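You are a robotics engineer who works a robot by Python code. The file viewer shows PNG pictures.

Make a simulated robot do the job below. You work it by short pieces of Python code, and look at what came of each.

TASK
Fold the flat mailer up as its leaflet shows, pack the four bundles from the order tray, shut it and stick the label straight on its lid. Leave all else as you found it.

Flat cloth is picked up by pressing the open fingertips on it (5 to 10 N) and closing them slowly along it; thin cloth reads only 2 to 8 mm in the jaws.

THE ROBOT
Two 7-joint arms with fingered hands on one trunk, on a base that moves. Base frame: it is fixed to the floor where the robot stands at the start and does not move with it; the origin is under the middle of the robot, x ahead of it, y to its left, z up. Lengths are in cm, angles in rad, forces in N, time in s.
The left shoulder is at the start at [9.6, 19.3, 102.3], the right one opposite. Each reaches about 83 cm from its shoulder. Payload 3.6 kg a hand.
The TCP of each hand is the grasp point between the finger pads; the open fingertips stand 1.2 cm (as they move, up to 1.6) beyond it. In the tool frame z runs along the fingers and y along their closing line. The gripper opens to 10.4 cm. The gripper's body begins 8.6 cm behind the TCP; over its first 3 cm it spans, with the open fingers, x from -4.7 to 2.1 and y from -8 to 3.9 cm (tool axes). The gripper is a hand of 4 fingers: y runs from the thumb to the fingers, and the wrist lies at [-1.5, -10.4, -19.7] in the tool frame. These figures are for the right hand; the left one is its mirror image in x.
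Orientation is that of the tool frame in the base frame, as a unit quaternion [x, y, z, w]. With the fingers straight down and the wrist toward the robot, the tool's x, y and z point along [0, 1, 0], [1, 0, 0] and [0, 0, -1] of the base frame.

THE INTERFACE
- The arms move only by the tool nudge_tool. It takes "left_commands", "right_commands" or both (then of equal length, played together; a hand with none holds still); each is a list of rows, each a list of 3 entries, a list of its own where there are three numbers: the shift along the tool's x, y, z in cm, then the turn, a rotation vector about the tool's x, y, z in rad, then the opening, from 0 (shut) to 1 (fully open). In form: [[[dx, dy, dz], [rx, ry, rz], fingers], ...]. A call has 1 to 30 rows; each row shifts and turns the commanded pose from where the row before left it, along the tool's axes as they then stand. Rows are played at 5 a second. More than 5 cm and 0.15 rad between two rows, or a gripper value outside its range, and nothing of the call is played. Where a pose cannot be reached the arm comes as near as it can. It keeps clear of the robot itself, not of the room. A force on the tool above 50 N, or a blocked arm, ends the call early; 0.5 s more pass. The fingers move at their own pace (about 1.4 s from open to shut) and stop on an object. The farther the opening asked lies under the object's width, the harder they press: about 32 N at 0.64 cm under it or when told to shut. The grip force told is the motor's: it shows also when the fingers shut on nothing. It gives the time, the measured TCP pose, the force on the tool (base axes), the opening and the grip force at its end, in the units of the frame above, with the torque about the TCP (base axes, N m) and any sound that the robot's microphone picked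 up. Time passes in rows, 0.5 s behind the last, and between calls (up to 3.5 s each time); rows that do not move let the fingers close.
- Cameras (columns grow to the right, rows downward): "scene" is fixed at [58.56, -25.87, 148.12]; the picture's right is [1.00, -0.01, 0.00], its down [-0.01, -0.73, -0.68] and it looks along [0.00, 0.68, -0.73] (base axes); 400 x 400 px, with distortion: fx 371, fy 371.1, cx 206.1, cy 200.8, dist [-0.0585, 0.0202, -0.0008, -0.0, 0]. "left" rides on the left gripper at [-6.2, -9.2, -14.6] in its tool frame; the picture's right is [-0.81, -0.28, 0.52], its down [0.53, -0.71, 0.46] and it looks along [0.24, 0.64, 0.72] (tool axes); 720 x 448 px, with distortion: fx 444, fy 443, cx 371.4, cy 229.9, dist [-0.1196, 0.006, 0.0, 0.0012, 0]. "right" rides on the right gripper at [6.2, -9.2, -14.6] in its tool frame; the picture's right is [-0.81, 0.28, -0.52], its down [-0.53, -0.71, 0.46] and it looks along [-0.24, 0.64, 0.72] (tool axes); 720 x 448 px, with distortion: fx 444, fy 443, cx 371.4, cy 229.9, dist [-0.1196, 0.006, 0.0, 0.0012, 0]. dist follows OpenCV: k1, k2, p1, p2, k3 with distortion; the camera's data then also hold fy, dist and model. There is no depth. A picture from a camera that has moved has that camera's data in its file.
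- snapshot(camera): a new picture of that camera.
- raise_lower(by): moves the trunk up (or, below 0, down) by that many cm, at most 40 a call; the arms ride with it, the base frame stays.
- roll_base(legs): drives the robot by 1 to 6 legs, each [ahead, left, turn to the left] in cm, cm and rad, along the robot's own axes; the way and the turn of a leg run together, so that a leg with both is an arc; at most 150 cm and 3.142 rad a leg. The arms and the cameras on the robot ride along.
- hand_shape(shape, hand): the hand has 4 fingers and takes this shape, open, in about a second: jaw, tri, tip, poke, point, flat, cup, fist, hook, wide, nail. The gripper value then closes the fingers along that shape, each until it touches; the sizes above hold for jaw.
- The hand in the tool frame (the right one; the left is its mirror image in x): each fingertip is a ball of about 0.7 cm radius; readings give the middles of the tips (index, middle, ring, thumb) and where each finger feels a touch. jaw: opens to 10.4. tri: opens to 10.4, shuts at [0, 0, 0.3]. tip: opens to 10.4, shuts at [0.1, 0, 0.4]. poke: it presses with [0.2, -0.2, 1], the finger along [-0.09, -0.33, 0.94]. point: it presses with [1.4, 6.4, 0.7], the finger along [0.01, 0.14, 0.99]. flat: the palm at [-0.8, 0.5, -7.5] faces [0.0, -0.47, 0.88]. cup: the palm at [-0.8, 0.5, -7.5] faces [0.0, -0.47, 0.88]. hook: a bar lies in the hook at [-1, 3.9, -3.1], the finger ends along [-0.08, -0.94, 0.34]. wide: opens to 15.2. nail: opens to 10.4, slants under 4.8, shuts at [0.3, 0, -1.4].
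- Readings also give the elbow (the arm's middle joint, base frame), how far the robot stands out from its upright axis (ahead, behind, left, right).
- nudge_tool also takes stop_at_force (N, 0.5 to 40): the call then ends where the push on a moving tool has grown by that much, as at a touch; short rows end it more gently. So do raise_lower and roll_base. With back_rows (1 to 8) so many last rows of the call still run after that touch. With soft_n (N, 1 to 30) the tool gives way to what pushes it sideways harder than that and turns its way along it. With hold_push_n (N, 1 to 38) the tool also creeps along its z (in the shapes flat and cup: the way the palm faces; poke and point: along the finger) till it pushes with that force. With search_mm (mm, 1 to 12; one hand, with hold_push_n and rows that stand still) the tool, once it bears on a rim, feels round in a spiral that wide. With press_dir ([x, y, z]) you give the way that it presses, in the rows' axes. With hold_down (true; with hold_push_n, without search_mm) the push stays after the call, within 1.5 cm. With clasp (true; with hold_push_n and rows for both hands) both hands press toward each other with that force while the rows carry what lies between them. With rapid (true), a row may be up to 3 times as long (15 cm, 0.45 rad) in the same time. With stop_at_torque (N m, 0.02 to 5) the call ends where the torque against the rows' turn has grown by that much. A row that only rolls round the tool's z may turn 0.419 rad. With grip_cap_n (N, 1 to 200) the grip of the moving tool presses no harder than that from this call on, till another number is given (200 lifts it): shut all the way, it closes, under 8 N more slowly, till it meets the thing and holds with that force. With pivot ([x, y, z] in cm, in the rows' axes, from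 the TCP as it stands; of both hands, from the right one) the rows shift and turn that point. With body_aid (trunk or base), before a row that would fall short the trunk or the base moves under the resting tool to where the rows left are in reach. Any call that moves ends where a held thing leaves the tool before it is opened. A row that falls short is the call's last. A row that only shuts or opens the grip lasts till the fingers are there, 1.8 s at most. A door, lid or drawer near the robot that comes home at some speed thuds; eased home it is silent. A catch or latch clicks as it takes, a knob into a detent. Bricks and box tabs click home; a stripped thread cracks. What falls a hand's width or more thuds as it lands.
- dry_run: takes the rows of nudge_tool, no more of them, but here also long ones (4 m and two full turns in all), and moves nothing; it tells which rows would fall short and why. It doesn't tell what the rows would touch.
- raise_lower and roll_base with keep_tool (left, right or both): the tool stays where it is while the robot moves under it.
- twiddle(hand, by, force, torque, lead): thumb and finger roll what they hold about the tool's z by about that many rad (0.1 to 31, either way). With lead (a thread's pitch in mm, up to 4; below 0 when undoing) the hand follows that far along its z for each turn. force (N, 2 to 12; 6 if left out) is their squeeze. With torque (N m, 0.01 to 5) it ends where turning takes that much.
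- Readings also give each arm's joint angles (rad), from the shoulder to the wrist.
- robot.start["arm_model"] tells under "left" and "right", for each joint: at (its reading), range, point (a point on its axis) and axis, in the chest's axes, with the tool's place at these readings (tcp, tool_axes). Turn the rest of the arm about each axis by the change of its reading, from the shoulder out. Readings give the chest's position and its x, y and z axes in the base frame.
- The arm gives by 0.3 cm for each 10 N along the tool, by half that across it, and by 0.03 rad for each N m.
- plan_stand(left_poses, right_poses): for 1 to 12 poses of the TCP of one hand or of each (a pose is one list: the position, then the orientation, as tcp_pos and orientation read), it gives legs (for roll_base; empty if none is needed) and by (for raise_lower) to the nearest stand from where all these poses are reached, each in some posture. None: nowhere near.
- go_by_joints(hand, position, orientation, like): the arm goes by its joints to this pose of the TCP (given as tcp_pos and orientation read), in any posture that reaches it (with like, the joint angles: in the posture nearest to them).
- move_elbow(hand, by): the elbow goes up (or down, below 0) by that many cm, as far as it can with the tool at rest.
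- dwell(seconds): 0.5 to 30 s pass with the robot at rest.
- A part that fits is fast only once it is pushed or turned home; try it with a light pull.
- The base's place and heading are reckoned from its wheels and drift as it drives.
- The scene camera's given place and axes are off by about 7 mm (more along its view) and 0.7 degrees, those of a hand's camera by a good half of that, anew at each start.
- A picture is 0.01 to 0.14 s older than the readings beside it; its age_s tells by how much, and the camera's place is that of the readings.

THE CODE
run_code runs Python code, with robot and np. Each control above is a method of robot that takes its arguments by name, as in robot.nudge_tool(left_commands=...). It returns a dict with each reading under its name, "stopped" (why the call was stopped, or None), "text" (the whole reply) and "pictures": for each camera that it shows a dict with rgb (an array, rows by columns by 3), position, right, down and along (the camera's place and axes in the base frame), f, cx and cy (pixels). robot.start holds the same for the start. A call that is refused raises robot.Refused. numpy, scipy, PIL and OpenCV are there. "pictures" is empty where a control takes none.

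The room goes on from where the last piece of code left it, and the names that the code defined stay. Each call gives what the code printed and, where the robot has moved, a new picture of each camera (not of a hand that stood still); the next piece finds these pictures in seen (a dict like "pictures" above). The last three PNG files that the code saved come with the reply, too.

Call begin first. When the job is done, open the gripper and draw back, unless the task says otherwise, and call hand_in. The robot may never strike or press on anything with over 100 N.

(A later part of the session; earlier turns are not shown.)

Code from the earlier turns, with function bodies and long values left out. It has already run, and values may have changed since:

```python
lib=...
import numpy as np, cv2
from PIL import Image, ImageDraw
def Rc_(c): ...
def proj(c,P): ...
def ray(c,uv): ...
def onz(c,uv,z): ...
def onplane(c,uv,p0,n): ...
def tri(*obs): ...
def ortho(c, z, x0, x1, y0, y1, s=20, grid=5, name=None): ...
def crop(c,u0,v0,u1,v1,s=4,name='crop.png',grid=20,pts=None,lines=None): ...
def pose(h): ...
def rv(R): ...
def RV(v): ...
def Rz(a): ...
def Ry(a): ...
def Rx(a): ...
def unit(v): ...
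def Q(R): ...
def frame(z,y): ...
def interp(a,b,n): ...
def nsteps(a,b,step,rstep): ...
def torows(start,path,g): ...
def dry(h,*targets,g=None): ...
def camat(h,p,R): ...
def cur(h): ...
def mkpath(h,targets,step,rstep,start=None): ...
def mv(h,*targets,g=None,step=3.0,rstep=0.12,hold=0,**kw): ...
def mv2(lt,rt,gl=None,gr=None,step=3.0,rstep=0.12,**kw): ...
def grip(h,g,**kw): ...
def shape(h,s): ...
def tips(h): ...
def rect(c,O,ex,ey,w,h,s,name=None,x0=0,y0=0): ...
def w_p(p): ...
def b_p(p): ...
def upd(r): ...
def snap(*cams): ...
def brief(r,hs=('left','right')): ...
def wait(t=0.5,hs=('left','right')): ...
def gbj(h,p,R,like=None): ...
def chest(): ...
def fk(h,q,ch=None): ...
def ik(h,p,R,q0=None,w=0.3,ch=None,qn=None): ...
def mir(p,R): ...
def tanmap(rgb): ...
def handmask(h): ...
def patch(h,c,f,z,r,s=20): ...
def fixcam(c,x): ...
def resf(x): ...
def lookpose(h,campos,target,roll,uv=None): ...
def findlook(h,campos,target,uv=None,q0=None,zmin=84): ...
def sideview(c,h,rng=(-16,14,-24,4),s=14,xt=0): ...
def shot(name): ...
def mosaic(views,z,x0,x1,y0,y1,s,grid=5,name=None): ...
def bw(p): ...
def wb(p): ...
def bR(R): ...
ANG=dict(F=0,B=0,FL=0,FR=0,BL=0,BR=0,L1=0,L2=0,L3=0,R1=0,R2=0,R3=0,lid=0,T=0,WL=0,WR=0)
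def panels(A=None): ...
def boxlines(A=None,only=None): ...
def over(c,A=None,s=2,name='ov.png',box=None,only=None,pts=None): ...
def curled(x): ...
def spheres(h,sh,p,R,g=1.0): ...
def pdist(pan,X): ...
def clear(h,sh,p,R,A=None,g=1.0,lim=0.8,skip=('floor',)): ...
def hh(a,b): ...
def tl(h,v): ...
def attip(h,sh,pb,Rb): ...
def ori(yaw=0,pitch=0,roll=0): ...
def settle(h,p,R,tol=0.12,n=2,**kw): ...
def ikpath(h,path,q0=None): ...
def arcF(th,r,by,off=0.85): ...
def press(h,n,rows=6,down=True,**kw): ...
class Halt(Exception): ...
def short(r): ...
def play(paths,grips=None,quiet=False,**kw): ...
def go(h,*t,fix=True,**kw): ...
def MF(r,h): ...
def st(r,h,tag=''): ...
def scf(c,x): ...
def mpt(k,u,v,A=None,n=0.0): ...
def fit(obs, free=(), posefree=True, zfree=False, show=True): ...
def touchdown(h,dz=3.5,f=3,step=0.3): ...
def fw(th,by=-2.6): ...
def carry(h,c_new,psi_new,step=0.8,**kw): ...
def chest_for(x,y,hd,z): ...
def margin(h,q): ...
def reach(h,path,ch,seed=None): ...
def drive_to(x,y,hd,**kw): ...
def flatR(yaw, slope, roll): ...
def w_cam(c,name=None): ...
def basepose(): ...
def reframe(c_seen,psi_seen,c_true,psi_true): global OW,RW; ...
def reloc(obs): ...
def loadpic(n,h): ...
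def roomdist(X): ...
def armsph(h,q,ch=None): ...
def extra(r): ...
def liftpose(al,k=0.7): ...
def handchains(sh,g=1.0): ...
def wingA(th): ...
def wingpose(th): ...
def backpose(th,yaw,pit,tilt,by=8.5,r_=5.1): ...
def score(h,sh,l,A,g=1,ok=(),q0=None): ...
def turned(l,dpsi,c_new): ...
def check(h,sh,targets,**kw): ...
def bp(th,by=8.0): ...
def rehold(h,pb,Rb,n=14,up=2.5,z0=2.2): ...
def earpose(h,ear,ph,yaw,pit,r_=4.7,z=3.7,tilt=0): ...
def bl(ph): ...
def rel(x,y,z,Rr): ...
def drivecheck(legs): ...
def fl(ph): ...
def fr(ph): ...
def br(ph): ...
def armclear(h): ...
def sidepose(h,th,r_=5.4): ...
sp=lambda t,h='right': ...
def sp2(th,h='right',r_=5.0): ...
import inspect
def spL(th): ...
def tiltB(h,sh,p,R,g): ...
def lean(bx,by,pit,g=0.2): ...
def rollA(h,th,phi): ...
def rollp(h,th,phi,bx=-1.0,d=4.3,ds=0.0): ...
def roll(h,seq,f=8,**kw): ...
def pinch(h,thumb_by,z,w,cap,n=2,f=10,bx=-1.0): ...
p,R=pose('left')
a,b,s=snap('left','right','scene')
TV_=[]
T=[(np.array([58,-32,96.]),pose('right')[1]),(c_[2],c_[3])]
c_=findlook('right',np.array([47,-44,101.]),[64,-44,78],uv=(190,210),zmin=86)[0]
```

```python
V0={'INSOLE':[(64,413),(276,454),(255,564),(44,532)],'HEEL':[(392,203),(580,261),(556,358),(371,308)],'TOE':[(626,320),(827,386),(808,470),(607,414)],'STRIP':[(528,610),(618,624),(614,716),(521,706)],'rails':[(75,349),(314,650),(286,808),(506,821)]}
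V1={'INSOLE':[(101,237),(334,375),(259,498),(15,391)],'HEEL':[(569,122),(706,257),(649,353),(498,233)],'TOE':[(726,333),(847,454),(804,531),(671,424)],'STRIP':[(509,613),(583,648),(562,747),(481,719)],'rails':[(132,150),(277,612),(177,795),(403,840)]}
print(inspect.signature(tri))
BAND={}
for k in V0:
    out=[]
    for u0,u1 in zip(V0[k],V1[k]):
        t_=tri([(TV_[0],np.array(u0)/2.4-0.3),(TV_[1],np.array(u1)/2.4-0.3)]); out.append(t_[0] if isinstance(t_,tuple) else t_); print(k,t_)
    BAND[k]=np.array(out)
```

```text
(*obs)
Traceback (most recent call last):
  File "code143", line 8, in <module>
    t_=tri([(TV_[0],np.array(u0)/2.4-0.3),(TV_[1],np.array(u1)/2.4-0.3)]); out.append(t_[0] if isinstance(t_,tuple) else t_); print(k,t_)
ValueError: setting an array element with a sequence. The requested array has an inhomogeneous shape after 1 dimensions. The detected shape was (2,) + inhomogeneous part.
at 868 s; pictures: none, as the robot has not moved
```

```python
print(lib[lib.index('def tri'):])
BAND={}
for k in V0:
    out=[]
    for u0,u1 in zip(V0[k],V1[k]):
        t_=tri((TV_[0],np.array(u0)/2.4-0.3),(TV_[1],np.array(u1)/2.4-0.3)); out.append(t_[0] if isinstance(t_,tuple) else t_); print(k,t_)
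    BAND[k]=np.array(out)
```

```text
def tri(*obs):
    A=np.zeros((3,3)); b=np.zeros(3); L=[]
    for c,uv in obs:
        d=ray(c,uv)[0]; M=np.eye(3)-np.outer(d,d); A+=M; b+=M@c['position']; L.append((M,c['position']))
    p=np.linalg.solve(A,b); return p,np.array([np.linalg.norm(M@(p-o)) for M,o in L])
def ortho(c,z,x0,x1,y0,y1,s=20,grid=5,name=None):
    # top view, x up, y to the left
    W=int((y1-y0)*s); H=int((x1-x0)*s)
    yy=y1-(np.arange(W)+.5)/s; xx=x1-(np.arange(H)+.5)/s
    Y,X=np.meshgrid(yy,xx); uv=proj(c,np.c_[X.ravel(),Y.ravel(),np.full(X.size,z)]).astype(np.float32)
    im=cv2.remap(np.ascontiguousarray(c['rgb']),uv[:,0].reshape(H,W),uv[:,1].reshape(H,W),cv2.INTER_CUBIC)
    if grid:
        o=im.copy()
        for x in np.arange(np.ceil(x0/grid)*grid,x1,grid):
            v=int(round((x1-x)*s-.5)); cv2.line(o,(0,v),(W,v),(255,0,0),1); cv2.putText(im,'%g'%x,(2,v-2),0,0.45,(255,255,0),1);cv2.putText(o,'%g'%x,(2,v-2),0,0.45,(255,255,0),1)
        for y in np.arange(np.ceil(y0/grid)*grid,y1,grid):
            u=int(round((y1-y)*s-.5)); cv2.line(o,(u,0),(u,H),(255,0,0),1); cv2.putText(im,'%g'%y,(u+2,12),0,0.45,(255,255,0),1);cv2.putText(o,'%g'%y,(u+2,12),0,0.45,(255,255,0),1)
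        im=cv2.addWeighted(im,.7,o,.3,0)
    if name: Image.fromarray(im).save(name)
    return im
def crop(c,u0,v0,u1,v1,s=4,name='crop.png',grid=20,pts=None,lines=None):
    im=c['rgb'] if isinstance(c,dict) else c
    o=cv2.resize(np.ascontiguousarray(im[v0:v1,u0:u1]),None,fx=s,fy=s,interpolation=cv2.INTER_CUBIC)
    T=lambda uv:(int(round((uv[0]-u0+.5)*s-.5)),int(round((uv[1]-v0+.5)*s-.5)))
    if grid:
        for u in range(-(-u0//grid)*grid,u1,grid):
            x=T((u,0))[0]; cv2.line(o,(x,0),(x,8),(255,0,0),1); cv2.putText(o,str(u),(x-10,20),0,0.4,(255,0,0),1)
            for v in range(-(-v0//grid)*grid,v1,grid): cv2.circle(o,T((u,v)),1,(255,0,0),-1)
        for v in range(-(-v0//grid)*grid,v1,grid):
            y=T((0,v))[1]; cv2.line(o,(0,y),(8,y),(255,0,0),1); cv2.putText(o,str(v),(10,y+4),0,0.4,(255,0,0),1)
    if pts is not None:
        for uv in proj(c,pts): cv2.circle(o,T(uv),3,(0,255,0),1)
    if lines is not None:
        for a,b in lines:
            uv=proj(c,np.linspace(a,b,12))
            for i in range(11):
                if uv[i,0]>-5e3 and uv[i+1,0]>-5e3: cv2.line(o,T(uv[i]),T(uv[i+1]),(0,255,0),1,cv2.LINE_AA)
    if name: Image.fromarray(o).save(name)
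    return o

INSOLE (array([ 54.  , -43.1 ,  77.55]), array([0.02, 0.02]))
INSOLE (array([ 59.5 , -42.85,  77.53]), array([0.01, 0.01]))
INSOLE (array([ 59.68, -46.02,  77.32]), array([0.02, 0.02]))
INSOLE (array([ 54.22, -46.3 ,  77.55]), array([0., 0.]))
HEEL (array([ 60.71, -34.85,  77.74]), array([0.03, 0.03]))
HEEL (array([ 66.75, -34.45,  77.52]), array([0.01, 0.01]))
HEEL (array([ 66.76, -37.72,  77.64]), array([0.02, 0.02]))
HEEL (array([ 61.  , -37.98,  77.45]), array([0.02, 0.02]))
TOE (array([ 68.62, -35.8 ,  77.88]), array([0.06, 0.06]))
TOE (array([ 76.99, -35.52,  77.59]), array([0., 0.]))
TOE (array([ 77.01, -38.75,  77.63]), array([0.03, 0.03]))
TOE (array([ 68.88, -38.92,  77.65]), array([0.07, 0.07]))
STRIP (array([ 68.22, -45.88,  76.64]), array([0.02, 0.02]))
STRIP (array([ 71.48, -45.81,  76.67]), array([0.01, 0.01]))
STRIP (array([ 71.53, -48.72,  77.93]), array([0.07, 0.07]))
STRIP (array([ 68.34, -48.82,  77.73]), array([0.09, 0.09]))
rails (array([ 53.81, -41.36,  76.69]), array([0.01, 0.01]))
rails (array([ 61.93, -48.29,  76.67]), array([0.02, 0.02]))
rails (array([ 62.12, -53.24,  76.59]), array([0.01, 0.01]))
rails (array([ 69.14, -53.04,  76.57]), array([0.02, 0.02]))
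at 868 s; pictures: none, as the robot has not moved
```

```python
s0_=robot.start['pictures']['scene']; s=snap('scene')
i0=crop(s0_,130,190,340,390,s=3,name=None,grid=0); i1=crop(s,130,190,340,390,s=3,name=None,grid=0)
Image.fromarray(np.hstack([i0,i1])).save('cmp.png')
```

```text
at 868 s; pictures: cmp.png
```

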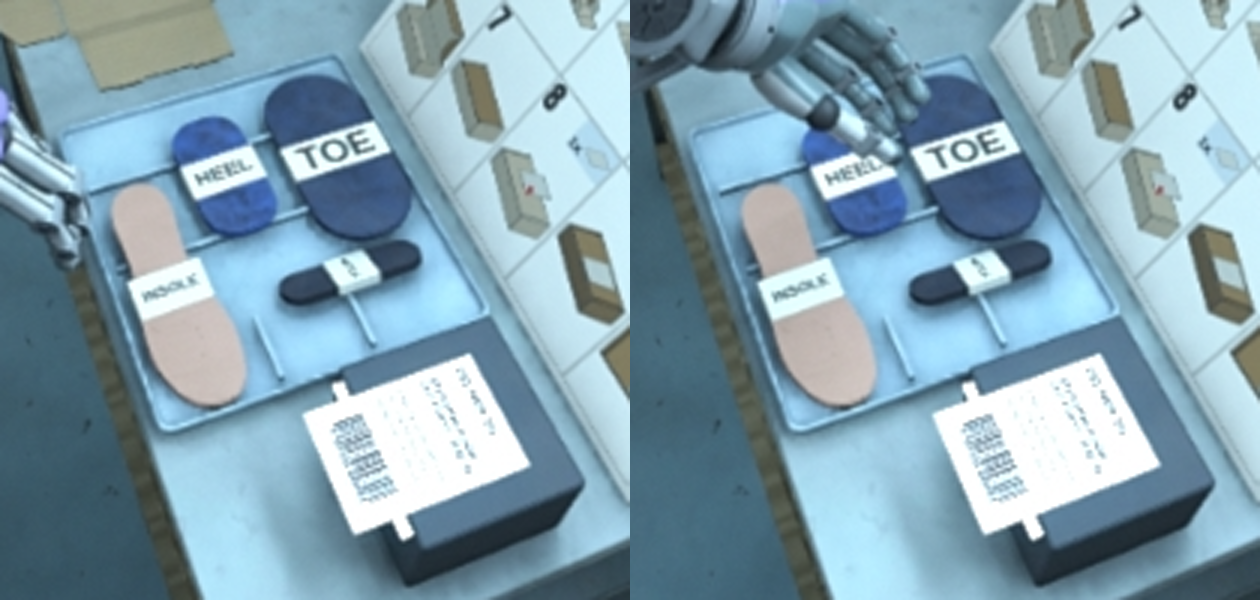

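```python
for cp,tg,uv in (([66,-18,100],[72,-38,77],(200,250)),([60,-58,103],[70,-45,77],(200,230)),([42,-42,88],[66,-42,77],(180,250)),([70,-30,108],[72,-42,77],(200,230))):
    c_=findlook('right',np.array(cp,float),tg,uv=uv,zmin=84)
    for x_ in c_[:3]:
        print(cp,round(x_[0],2),x_[2].round(1),x_[4].round(2),end=' ')
        try: check('right','jaw',[(x_[2],x_[3])],A=dict(ANG),g=0.22,lim=2.5)
        except Halt as ex: print(ex)
```

```text
[66, -18, 100] 1.98 [ 74.2 -32.   91.4] [ 1.91  0.35 -1.24  0.82  0.53 -1.55 -0.35] check right n=7 reach err 0.00 margin 0.42 qend [ 1.86  0.33 -1.1   0.82  0.41 -1.57 -0.4 ] {}
[66, -18, 100] 1.99 [ 75.4 -30.5  90.5] [ 1.94  0.25 -1.31  0.65  0.62 -1.48 -0.65] check right n=8 reach err 0.00 margin 0.45 qend [ 1.9   0.24 -1.17  0.64  0.49 -1.5  -0.69] {}
[66, -18, 100] 2.05 [ 72.6 -33.1  92. ] [ 1.86  0.44 -1.16  0.99  0.44 -1.64 -0.06] check right n=8 reach err 0.00 margin 0.35 qend [ 1.81  0.42 -1.03  0.99  0.33 -1.66 -0.12] {}
[60, -58, 103] 2.24 [ 67.3 -44.9  92.5] [ 1.72  0.94 -0.71  0.79  1.63 -1.66 -2.96] check right n=8 reach err 0.06 margin 0.04 qend [ 1.71  0.92 -0.66  0.79  1.59 -1.67 -2.96] {}
[60, -58, 103] 2.35 [ 69.2 -45.9  92.7] [ 1.89  0.8  -0.75  0.46  1.55 -1.66 -2.82] check right n=7 reach err 0.00 margin 0.17 qend [ 1.92  0.81 -0.86  0.44  1.64 -1.64 -2.83] {}
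[42, -42, 88] 1.59 [ 59.9 -45.7  87.1] [ 1.11  1.59 -1.14  1.85  2.07  0.35 -1.41] check right n=6 reach err 0.01 margin 0.66 qend [ 1.19  1.59 -1.22  1.85 -1.06 -0.35  1.72] {}
[42, -42, 88] 1.72 [ 60.1 -39.   87.5] [ 0.25  1.04  0.12  2.02  0.74 -0.44 -1.39] check right n=4 reach err 0.00 margin 0.50 qend [ 0.88  1.52 -0.86  2.02 -0.41 -0.32  0.14] {}
[42, -42, 88] 1.72 [ 60.3 -41.3  88. ] [ 0.27  0.96  0.21  1.97  0.91 -0.45 -1.33] check right n=4 reach err 0.01 margin 0.55 qend [ 0.98  1.56 -0.96  1.97 -0.66 -0.3   0.7 ] {}
[70, -30, 108] 2.17 [ 72.5 -29.3  89.8] [ 1.98  0.43 -1.34  0.84  1.12 -1.76 -2.49] check right n=11 reach err 0.00 margin 0.24 qend [ 1.97  0.43 -1.31  0.84  1.1  -1.77 -2.5 ] {}
[70, -30, 108] 2.2 [ 70.5 -42.9  95. ] [ 2.04  0.53 -1.1   0.58  0.72 -1.57  0.08] check right n=11 reach err 0.00 margin 0.38 qend [ 2.    0.5  -0.91  0.58  0.56 -1.6   0.03] {}
[70, -30, 108] 2.21 [ 70.4 -29.2  89.7] [ 1.98  0.53 -1.37  1.04  1.16 -1.81 -2.68] check right n=13 reach err 0.00 margin 0.18 qend [ 1.96  0.52 -1.33  1.03  1.12 -1.83 -2.69] {}
at 868 s; pictures: none, as the robot has not moved
```

```python
c_=findlook('right',np.array([70,-30,108.]),[72,-42,77],uv=(200,230),zmin=84)
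x_=[x for x in c_ if abs(x[2][1]+42.9)<0.5][0]
go('right',(x_[2],x_[3]),stop_at_force=8); TV_.append(snap('right'))
crop(TV_[2],0,0,480,448,s=2.4,name='t0.png',grid=50)
ortho(TV_[2],77.6,51,81,-58,-24,s=32,name='o2.png',grid=2);ortho(TV_[0],77.6,51,81,-58,-24,s=32,name='o0.png',grid=2)
```

```text
right at [ 70.53 -42.74  95.01] err [-0.01  0.15  0.04] F=[ 0.66 -0.23 -0.7 ] q=[ 2.01  0.48 -0.9   0.54  0.55 -1.59  0.01]
at 872 s; pictures: scene, right, t0.png, o2.png, o0.png
```

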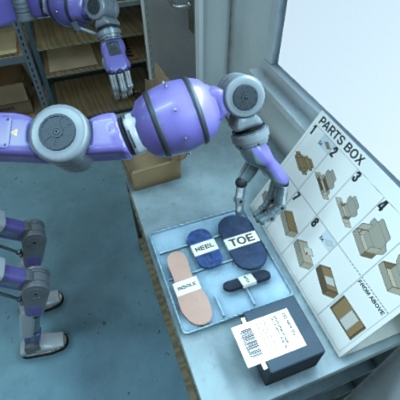

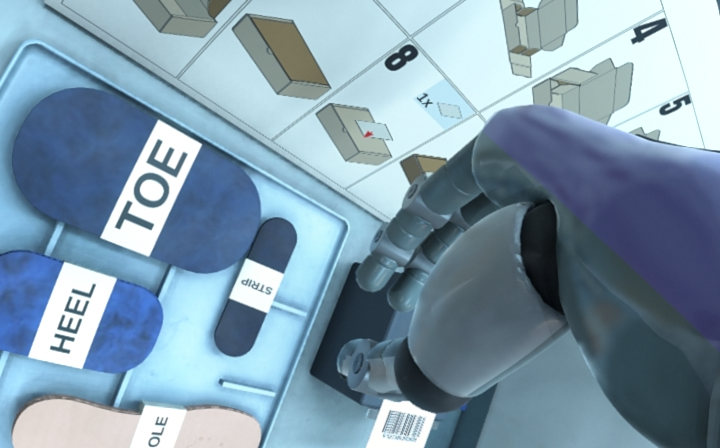

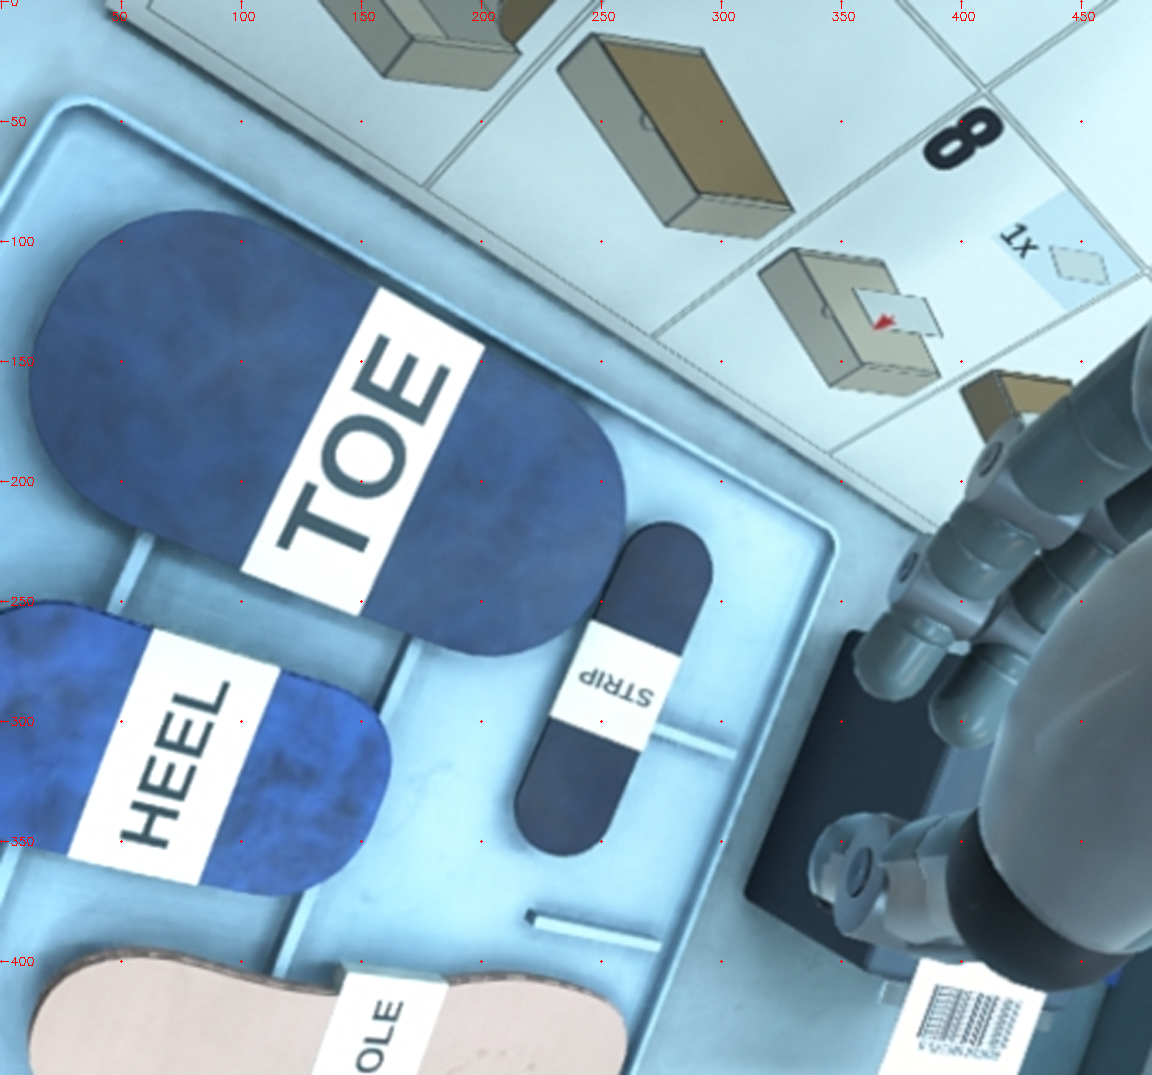

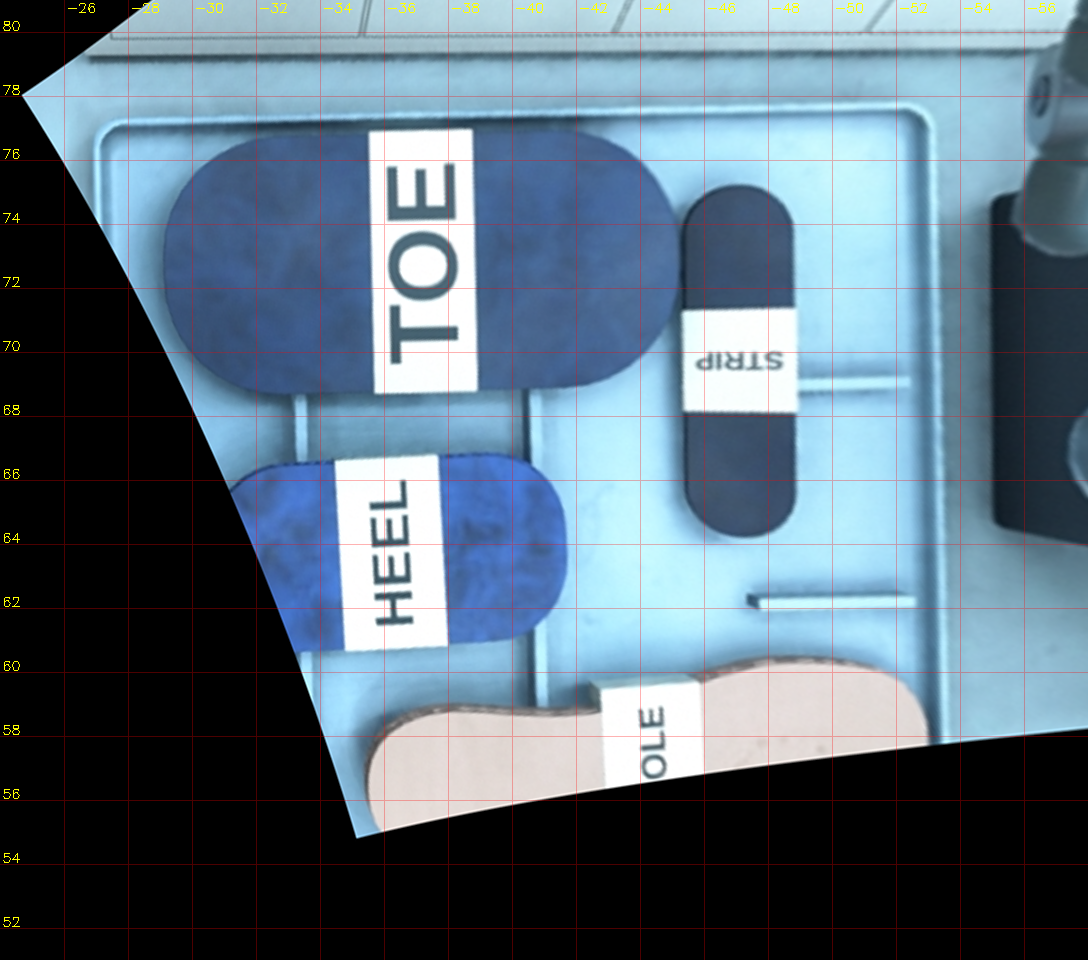

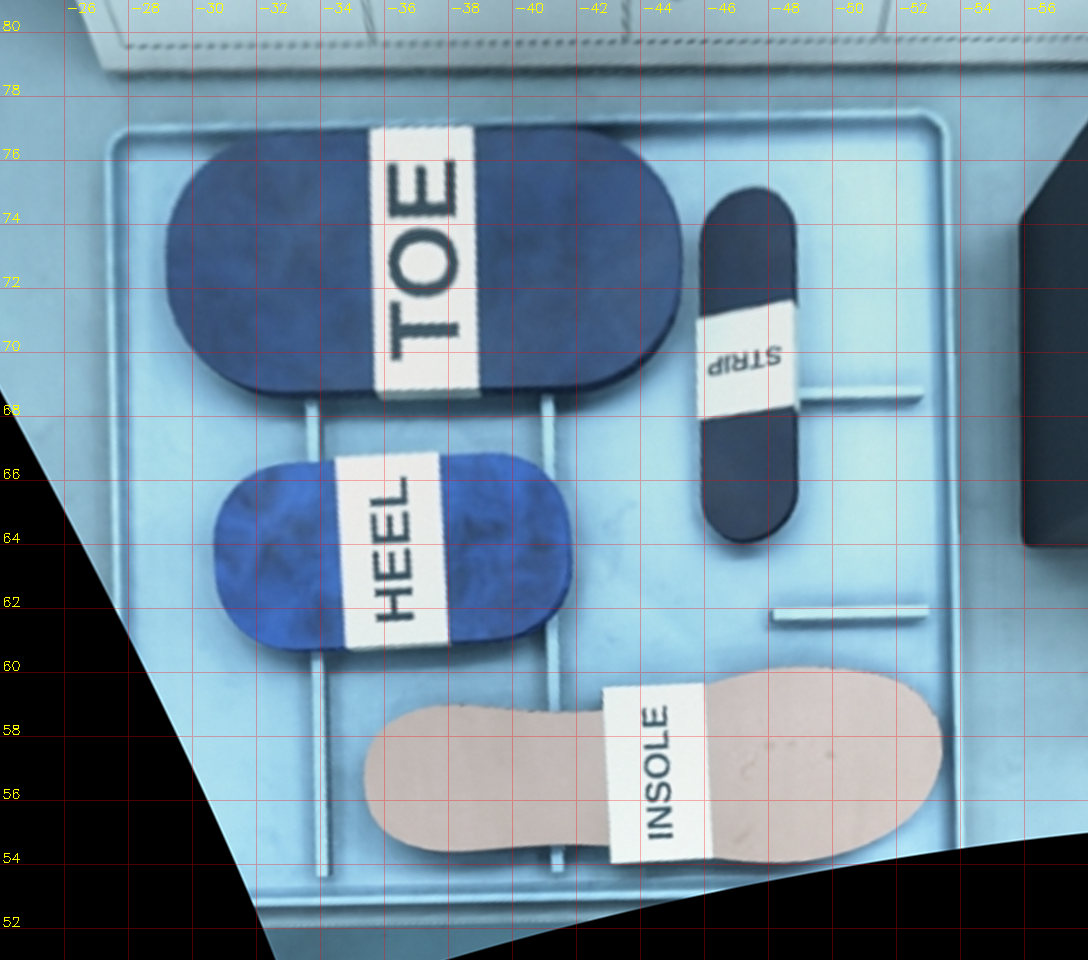

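```python
def jpose(thumb,g,yaw,pit):
    Rw=ori(yaw,pit); return np.array(thumb,float)-Rw@np.array([0,-(0.8+5.2*g),0.25]),Rw
l=jpose([53.1,-44.9,77.9],0.66,2.8,-4.5)
T=[(l[0]+[0,0,9],l[1]),(l[0]+[0,0,2.5],l[1])]
check('right','jaw',T,A=dict(ANG),g=0.66,lim=0.5)
go('right',T[0],g=0.66,stop_at_force=8); go('right',T[1],step=1.5,stop_at_force=4)
print(tips('right'))
b=snap('right'); crop(b,150,60,560,448,s=2.6,name='b.png',grid=50,pts=np.vstack([BAND['INSOLE'],BAND['HEEL'],tips('right')-[0,0,2.5]]))
```

```text
check right n=10 reach err 0.00 margin 0.35 qend [ 0.96  1.26 -0.51  1.57  1.22 -0.94  0.13] {'tray:index': (-0.7, 9)}
  right at [ 57.26 -44.67  86.75] err [-0.07  0.02 -0.07] F=[0.23 0.66 0.  ] q=[ 1.09  1.34 -0.51  1.64  1.31 -1.06  0.15]
  right at [ 57.41 -44.65  80.36] err [0.07 0.04 0.04] F=[-0.73 -0.27 -0.5 ] q=[ 0.99  1.28 -0.55  1.58  1.23 -0.93  0.14]
[[ 61.48 -43.83  79.64]
 [ 61.47 -45.59  79.67]
 [ 61.71 -47.17  79.92]
 [ 53.16 -44.83  80.43]]
at 883 s; pictures: scene, right, b.png
```

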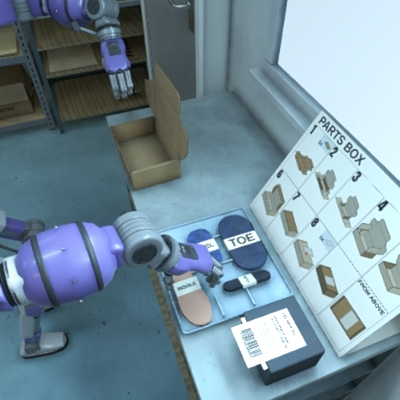

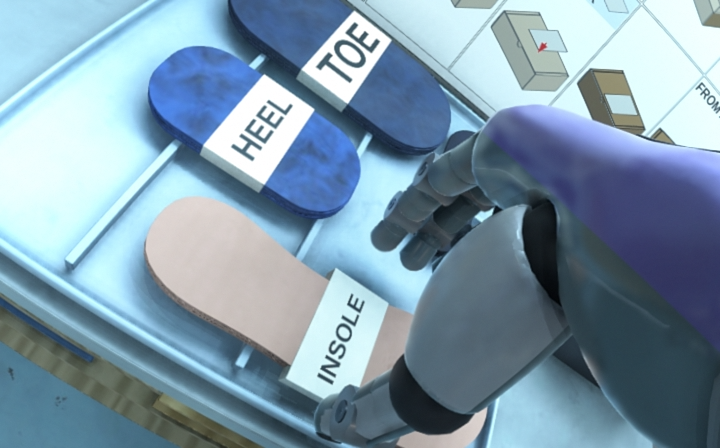

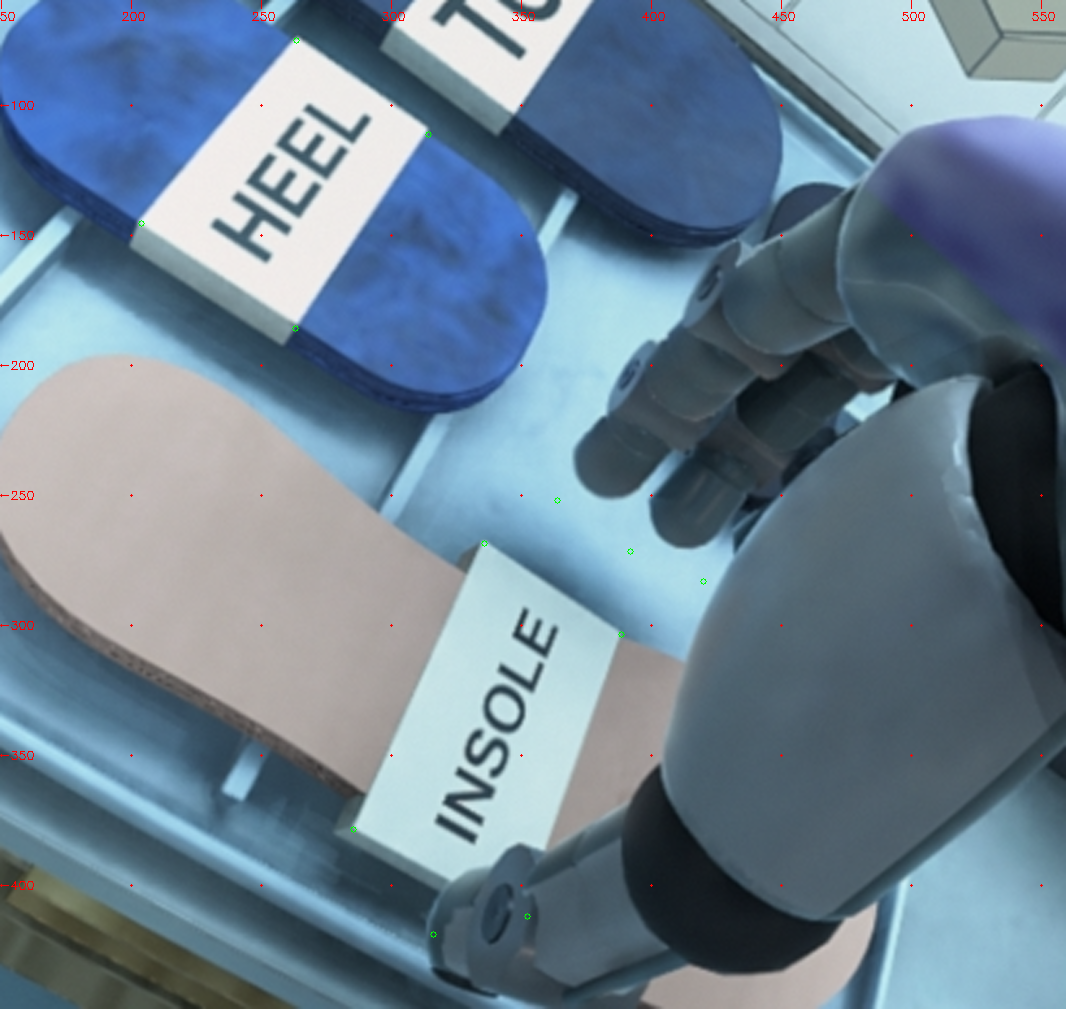

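```python
go('right',(l[0]+[0,0,0.6],l[1]),step=1.0,stop_at_force=2.5)
r=touchdown('right',1.2,f=2,step=0.15); print(tips('right'))
b=snap('right'); crop(b,150,60,560,448,s=2.6,name='b.png',grid=50,pts=np.vstack([BAND['INSOLE'],BAND['HEEL']]))
```

```text
right at [ 57.34 -44.63  78.35] err [ 0.01  0.06 -0.07] F=[0.44 0.06 0.6 ] q=[ 0.96  1.26 -0.56  1.56  1.21 -0.89  0.14]
  !! ["stopped in row 6 (right hand): the force on the tool changed by as much as was asked; the commanded pose now lies on the row's line, as far along as the tool got"]
touchdown tip [  0.07 -44.1    1.17] F [0.06 1.68 0.7 ] touch [None, [-0.68, 4.13, 1.15], None, None] | stopped in row 6 (right hand): the force on the tool changed by as much as was asked; the commanded pose now lies on the row's line, as far along as the tool got 
[[ 61.29 -43.68  77.22]
 [ 61.27 -45.44  77.25]
 [ 61.52 -47.02  77.5 ]
 [ 52.97 -44.68  78.01]]
at 887 s; pictures: scene, right, b.png
```

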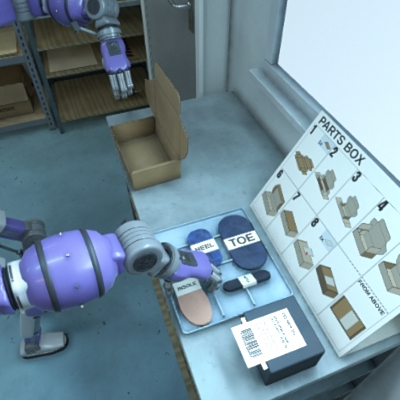

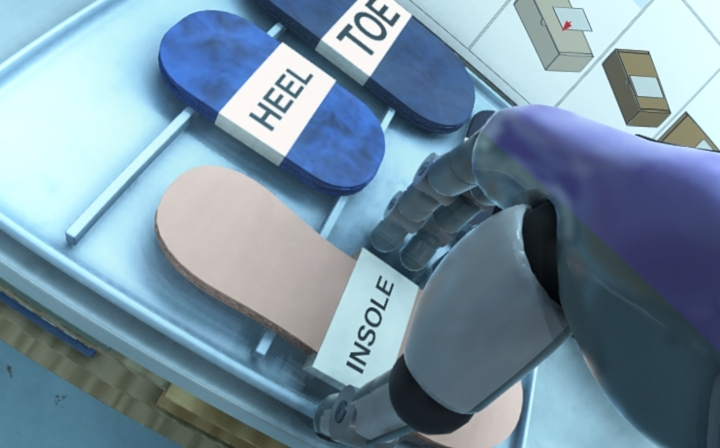

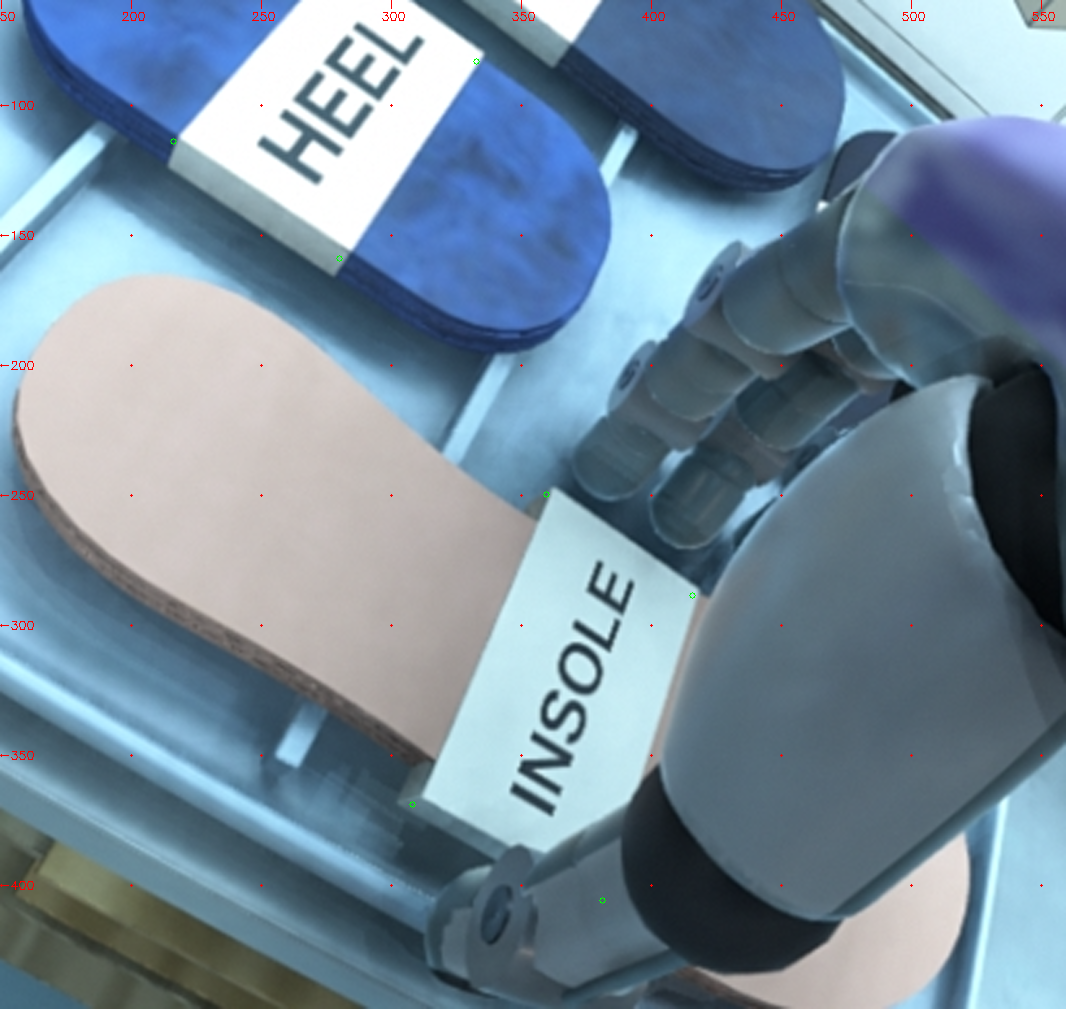

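```python
l=jpose([54.3,-44.8,77.95],0.58,2.8,-4.5)
r=mv('right',l,g=0.58,step=0.3,stop_at_force=3,quiet=True); st(r,'right','nudge'); print(tips('right'))
if not r['stopped']:
    l=jpose([54.3,-44.8,77.3],0.58,2.8,0)
    r=mv('right',l,step=0.2,rstep=0.03,stop_at_force=2.5,quiet=True); st(r,'right','level'); print(tips('right'))
b=snap('right'); crop(b,150,60,560,448,s=2.6,name='b.png',grid=50)
```

```text
nudge tip [  0.09 -44.37   1.19] F [ 0.62 -0.64  1.4 ] touch [[0.64, 2.54, 0.39], [-1.13, 2.76, 0.5], None, [0.03, -3.03, 0.56]] | None []
[[ 61.32 -43.95  77.24]
 [ 61.39 -45.68  77.24]
 [ 61.84 -47.3   77.63]
 [ 54.54 -44.91  77.95]]
  !! ["stopped in row 3 (right hand): the force on the tool changed by as much as was asked; the commanded pose now lies on the row's line, as far along as the tool got"]
level tip [  0.07 -44.32   1.29] F [1.11 0.14 1.1 ] touch [None, [-1.2, 2.82, 0.52], None, [0.0, -3.24, 0.75]] | stopped in row 3 (right hand): the force on the tool changed by as much as was asked; the commanded pose now lies on the row's line, as far along as the tool got 
[[ 61.3  -43.9   77.34]
 [ 61.36 -45.63  77.34]
 [ 61.81 -47.25  77.74]
 [ 54.5  -44.86  77.93]]
at 889 s; pictures: scene, right, b.png
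```

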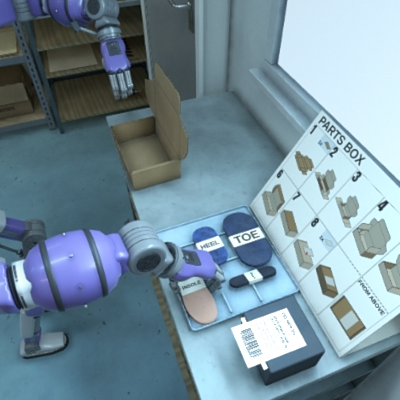

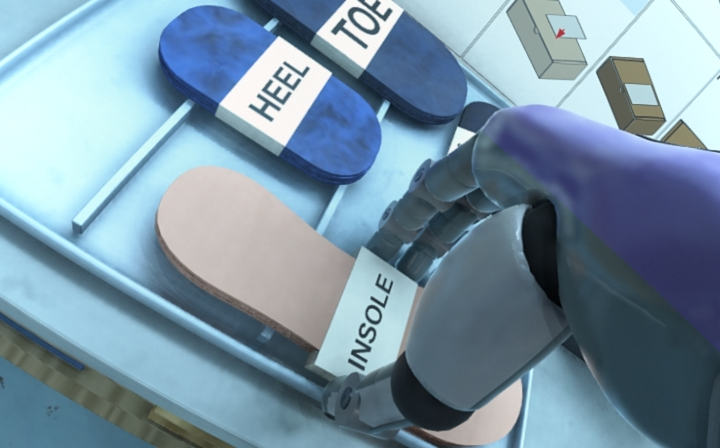

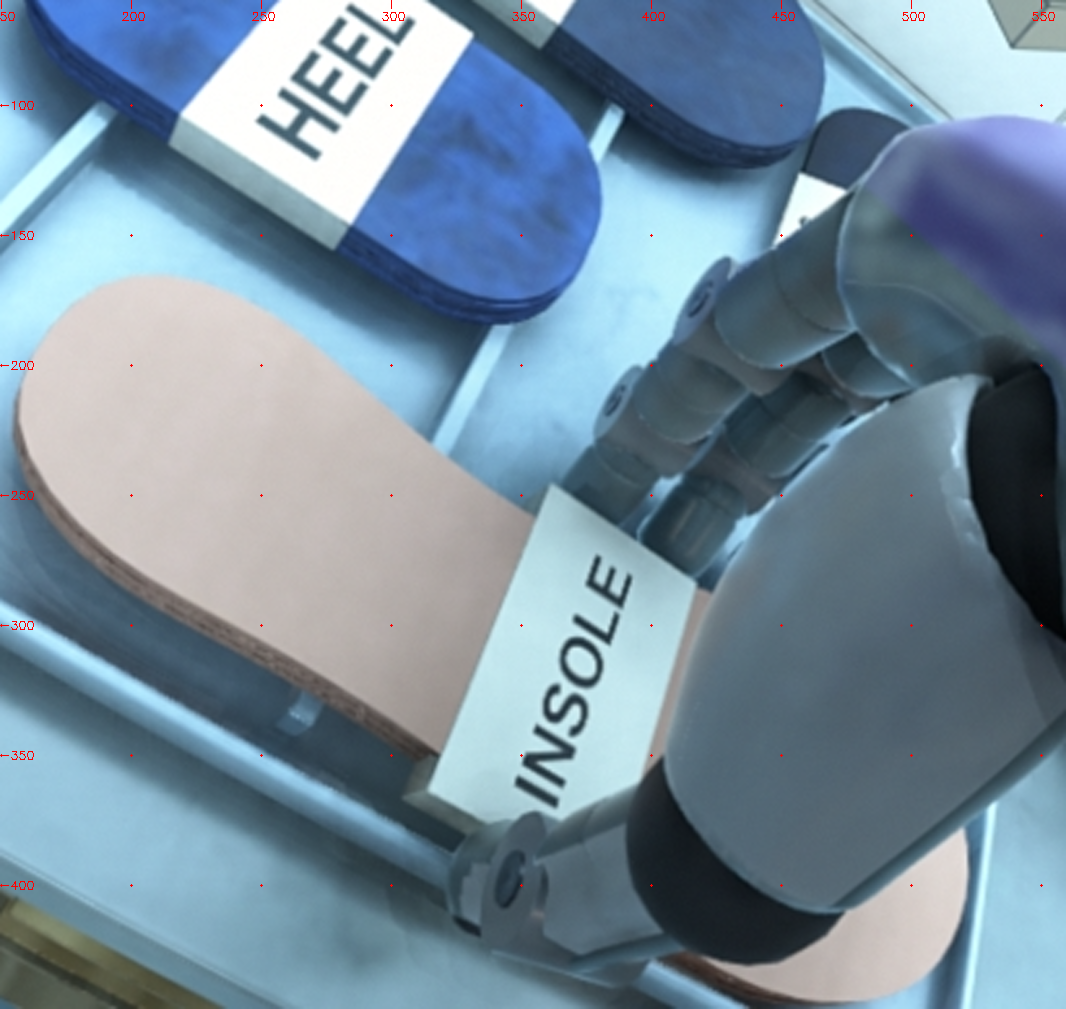

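```python
r=grip('right',0.3,grip_cap_n=8); print(tips('right'))
p,R=pose('right')
r=mv('right',(p+[0,0,0.7],R),step=0.25,quiet=True); st(r,'right','lift'); print(r['right_gripper_width'],r['right_grasp_force'])
b=snap('right'); crop(b,150,60,560,448,s=2.6,name='b.png',grid=50)
```

```text
t=889.7 stop=None
  right p=[ 57.99 -44.71  78.04] F=[-1.34 -0.48  2.3 ] T=[-0.03  0.1   0.01] w=5.07 gf=8.7
  ! left_mean force: [0.01, 0.02, -0.16]
  ! right_mean force: [-0.31, -0.26, 1.67]
  ! right_touch: [[0.54, 2.6, 0.38], [-1.14, 2.78, 0.36], [-2.79, 2.95, 0.06], [0.02, -2.88, 0.53]]
  ! stops so far: 1
[[ 61.02 -43.94  77.43]
 [ 61.2  -45.69  77.37]
 [ 61.64 -47.35  77.82]
 [ 54.58 -44.87  77.96]]
lift tip [  0.15 -44.4    1.93] F [ 0.53 -0.61 -0.3 ] touch [[0.61, 2.71, 0.35], [-1.2, 2.81, 0.36], [-2.74, 2.91, 0.21], [0.02, -2.77, 0.34]] | None []
5.01 8.2
at 891 s; pictures: scene, right, b.png
```

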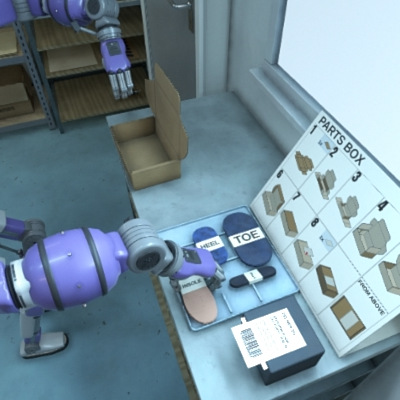

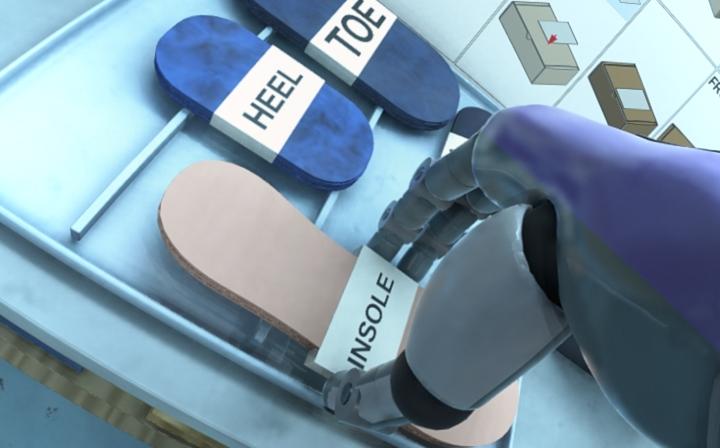

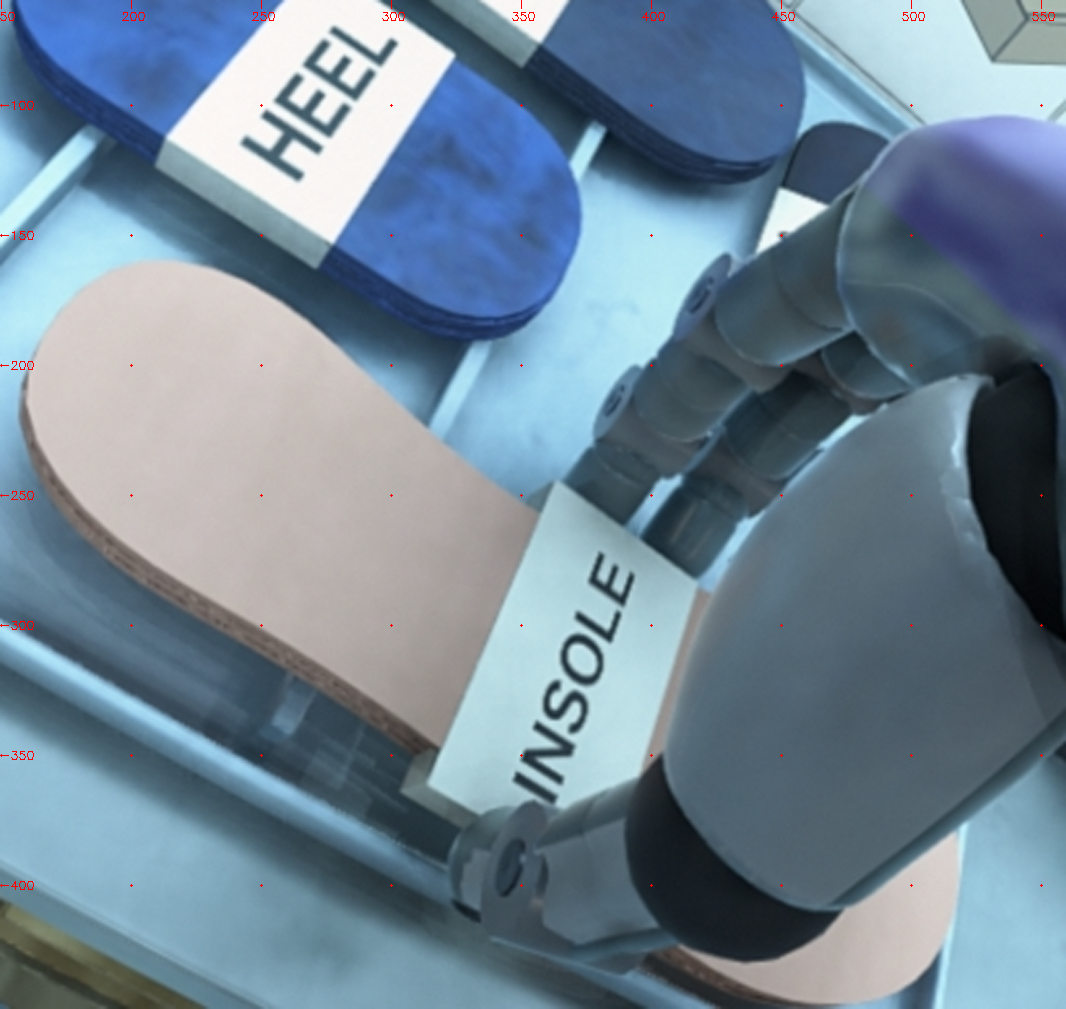

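```python
p,R=pose('left'); go('left',(p+[-5,10,3],R),stop_at_force=6)
p,R=pose('right')
go('right',(p+[0,0,3],R),(np.r_[p[:2],87.5],R),step=1.5)
Rp=bR(ori(0,0))
T=[(bw([-0.5,-22,11.5]),Rp),(bw([-0.5,-0.3,11.5]),Rp)]
check('right','jaw',T,A=dict(ANG),g=0.52,lim=1.0)
r=go('right',*T,step=2.0,stop_at_force=5); print(r['right_touch'],r['right_gripper_width'])
a,b,s=snap('left','right','scene')
over(s,dict(ANG),s=6,box=(90,60,290,240),name='s.png');over(a,dict(ANG),s=2,name='a.png');over(b,dict(ANG),s=2,name='b.png')
```

```text
left at [49.76 23.88 94.62] err [-0.03 -0.27  0.05] F=[ 0.38  0.18 -0.7 ] q=[ 1.95  1.25 -1.3   1.87 -1.08  1.3   2.2 ]
  right at [ 58.1 -44.7  87.6] err [-0.06  0.1   0.1 ] F=[-0.92  0.11 -0.9 ] q=[ 1.09  1.32 -0.48  1.63  1.28 -1.08  0.15]
check right n=19 reach err 0.00 margin 0.23 qend [ 1.46  0.32 -0.98  1.95  0.43 -1.78  1.02] {}
  right at [57.8   0.   87.64] err [0.05 0.03 0.09] F=[ 0.53 -0.29 -0.1 ] q=[ 1.47  0.33 -0.98  1.95  0.44 -1.77  1.02]
[[0.64, 2.69, 0.35], [-1.03, 2.81, 0.34], [-2.86, 2.93, 0.1], [0.01, -2.78, 0.44]] 5.06
at 919 s; pictures: scene, right, left, s.png, a.png, b.png
```

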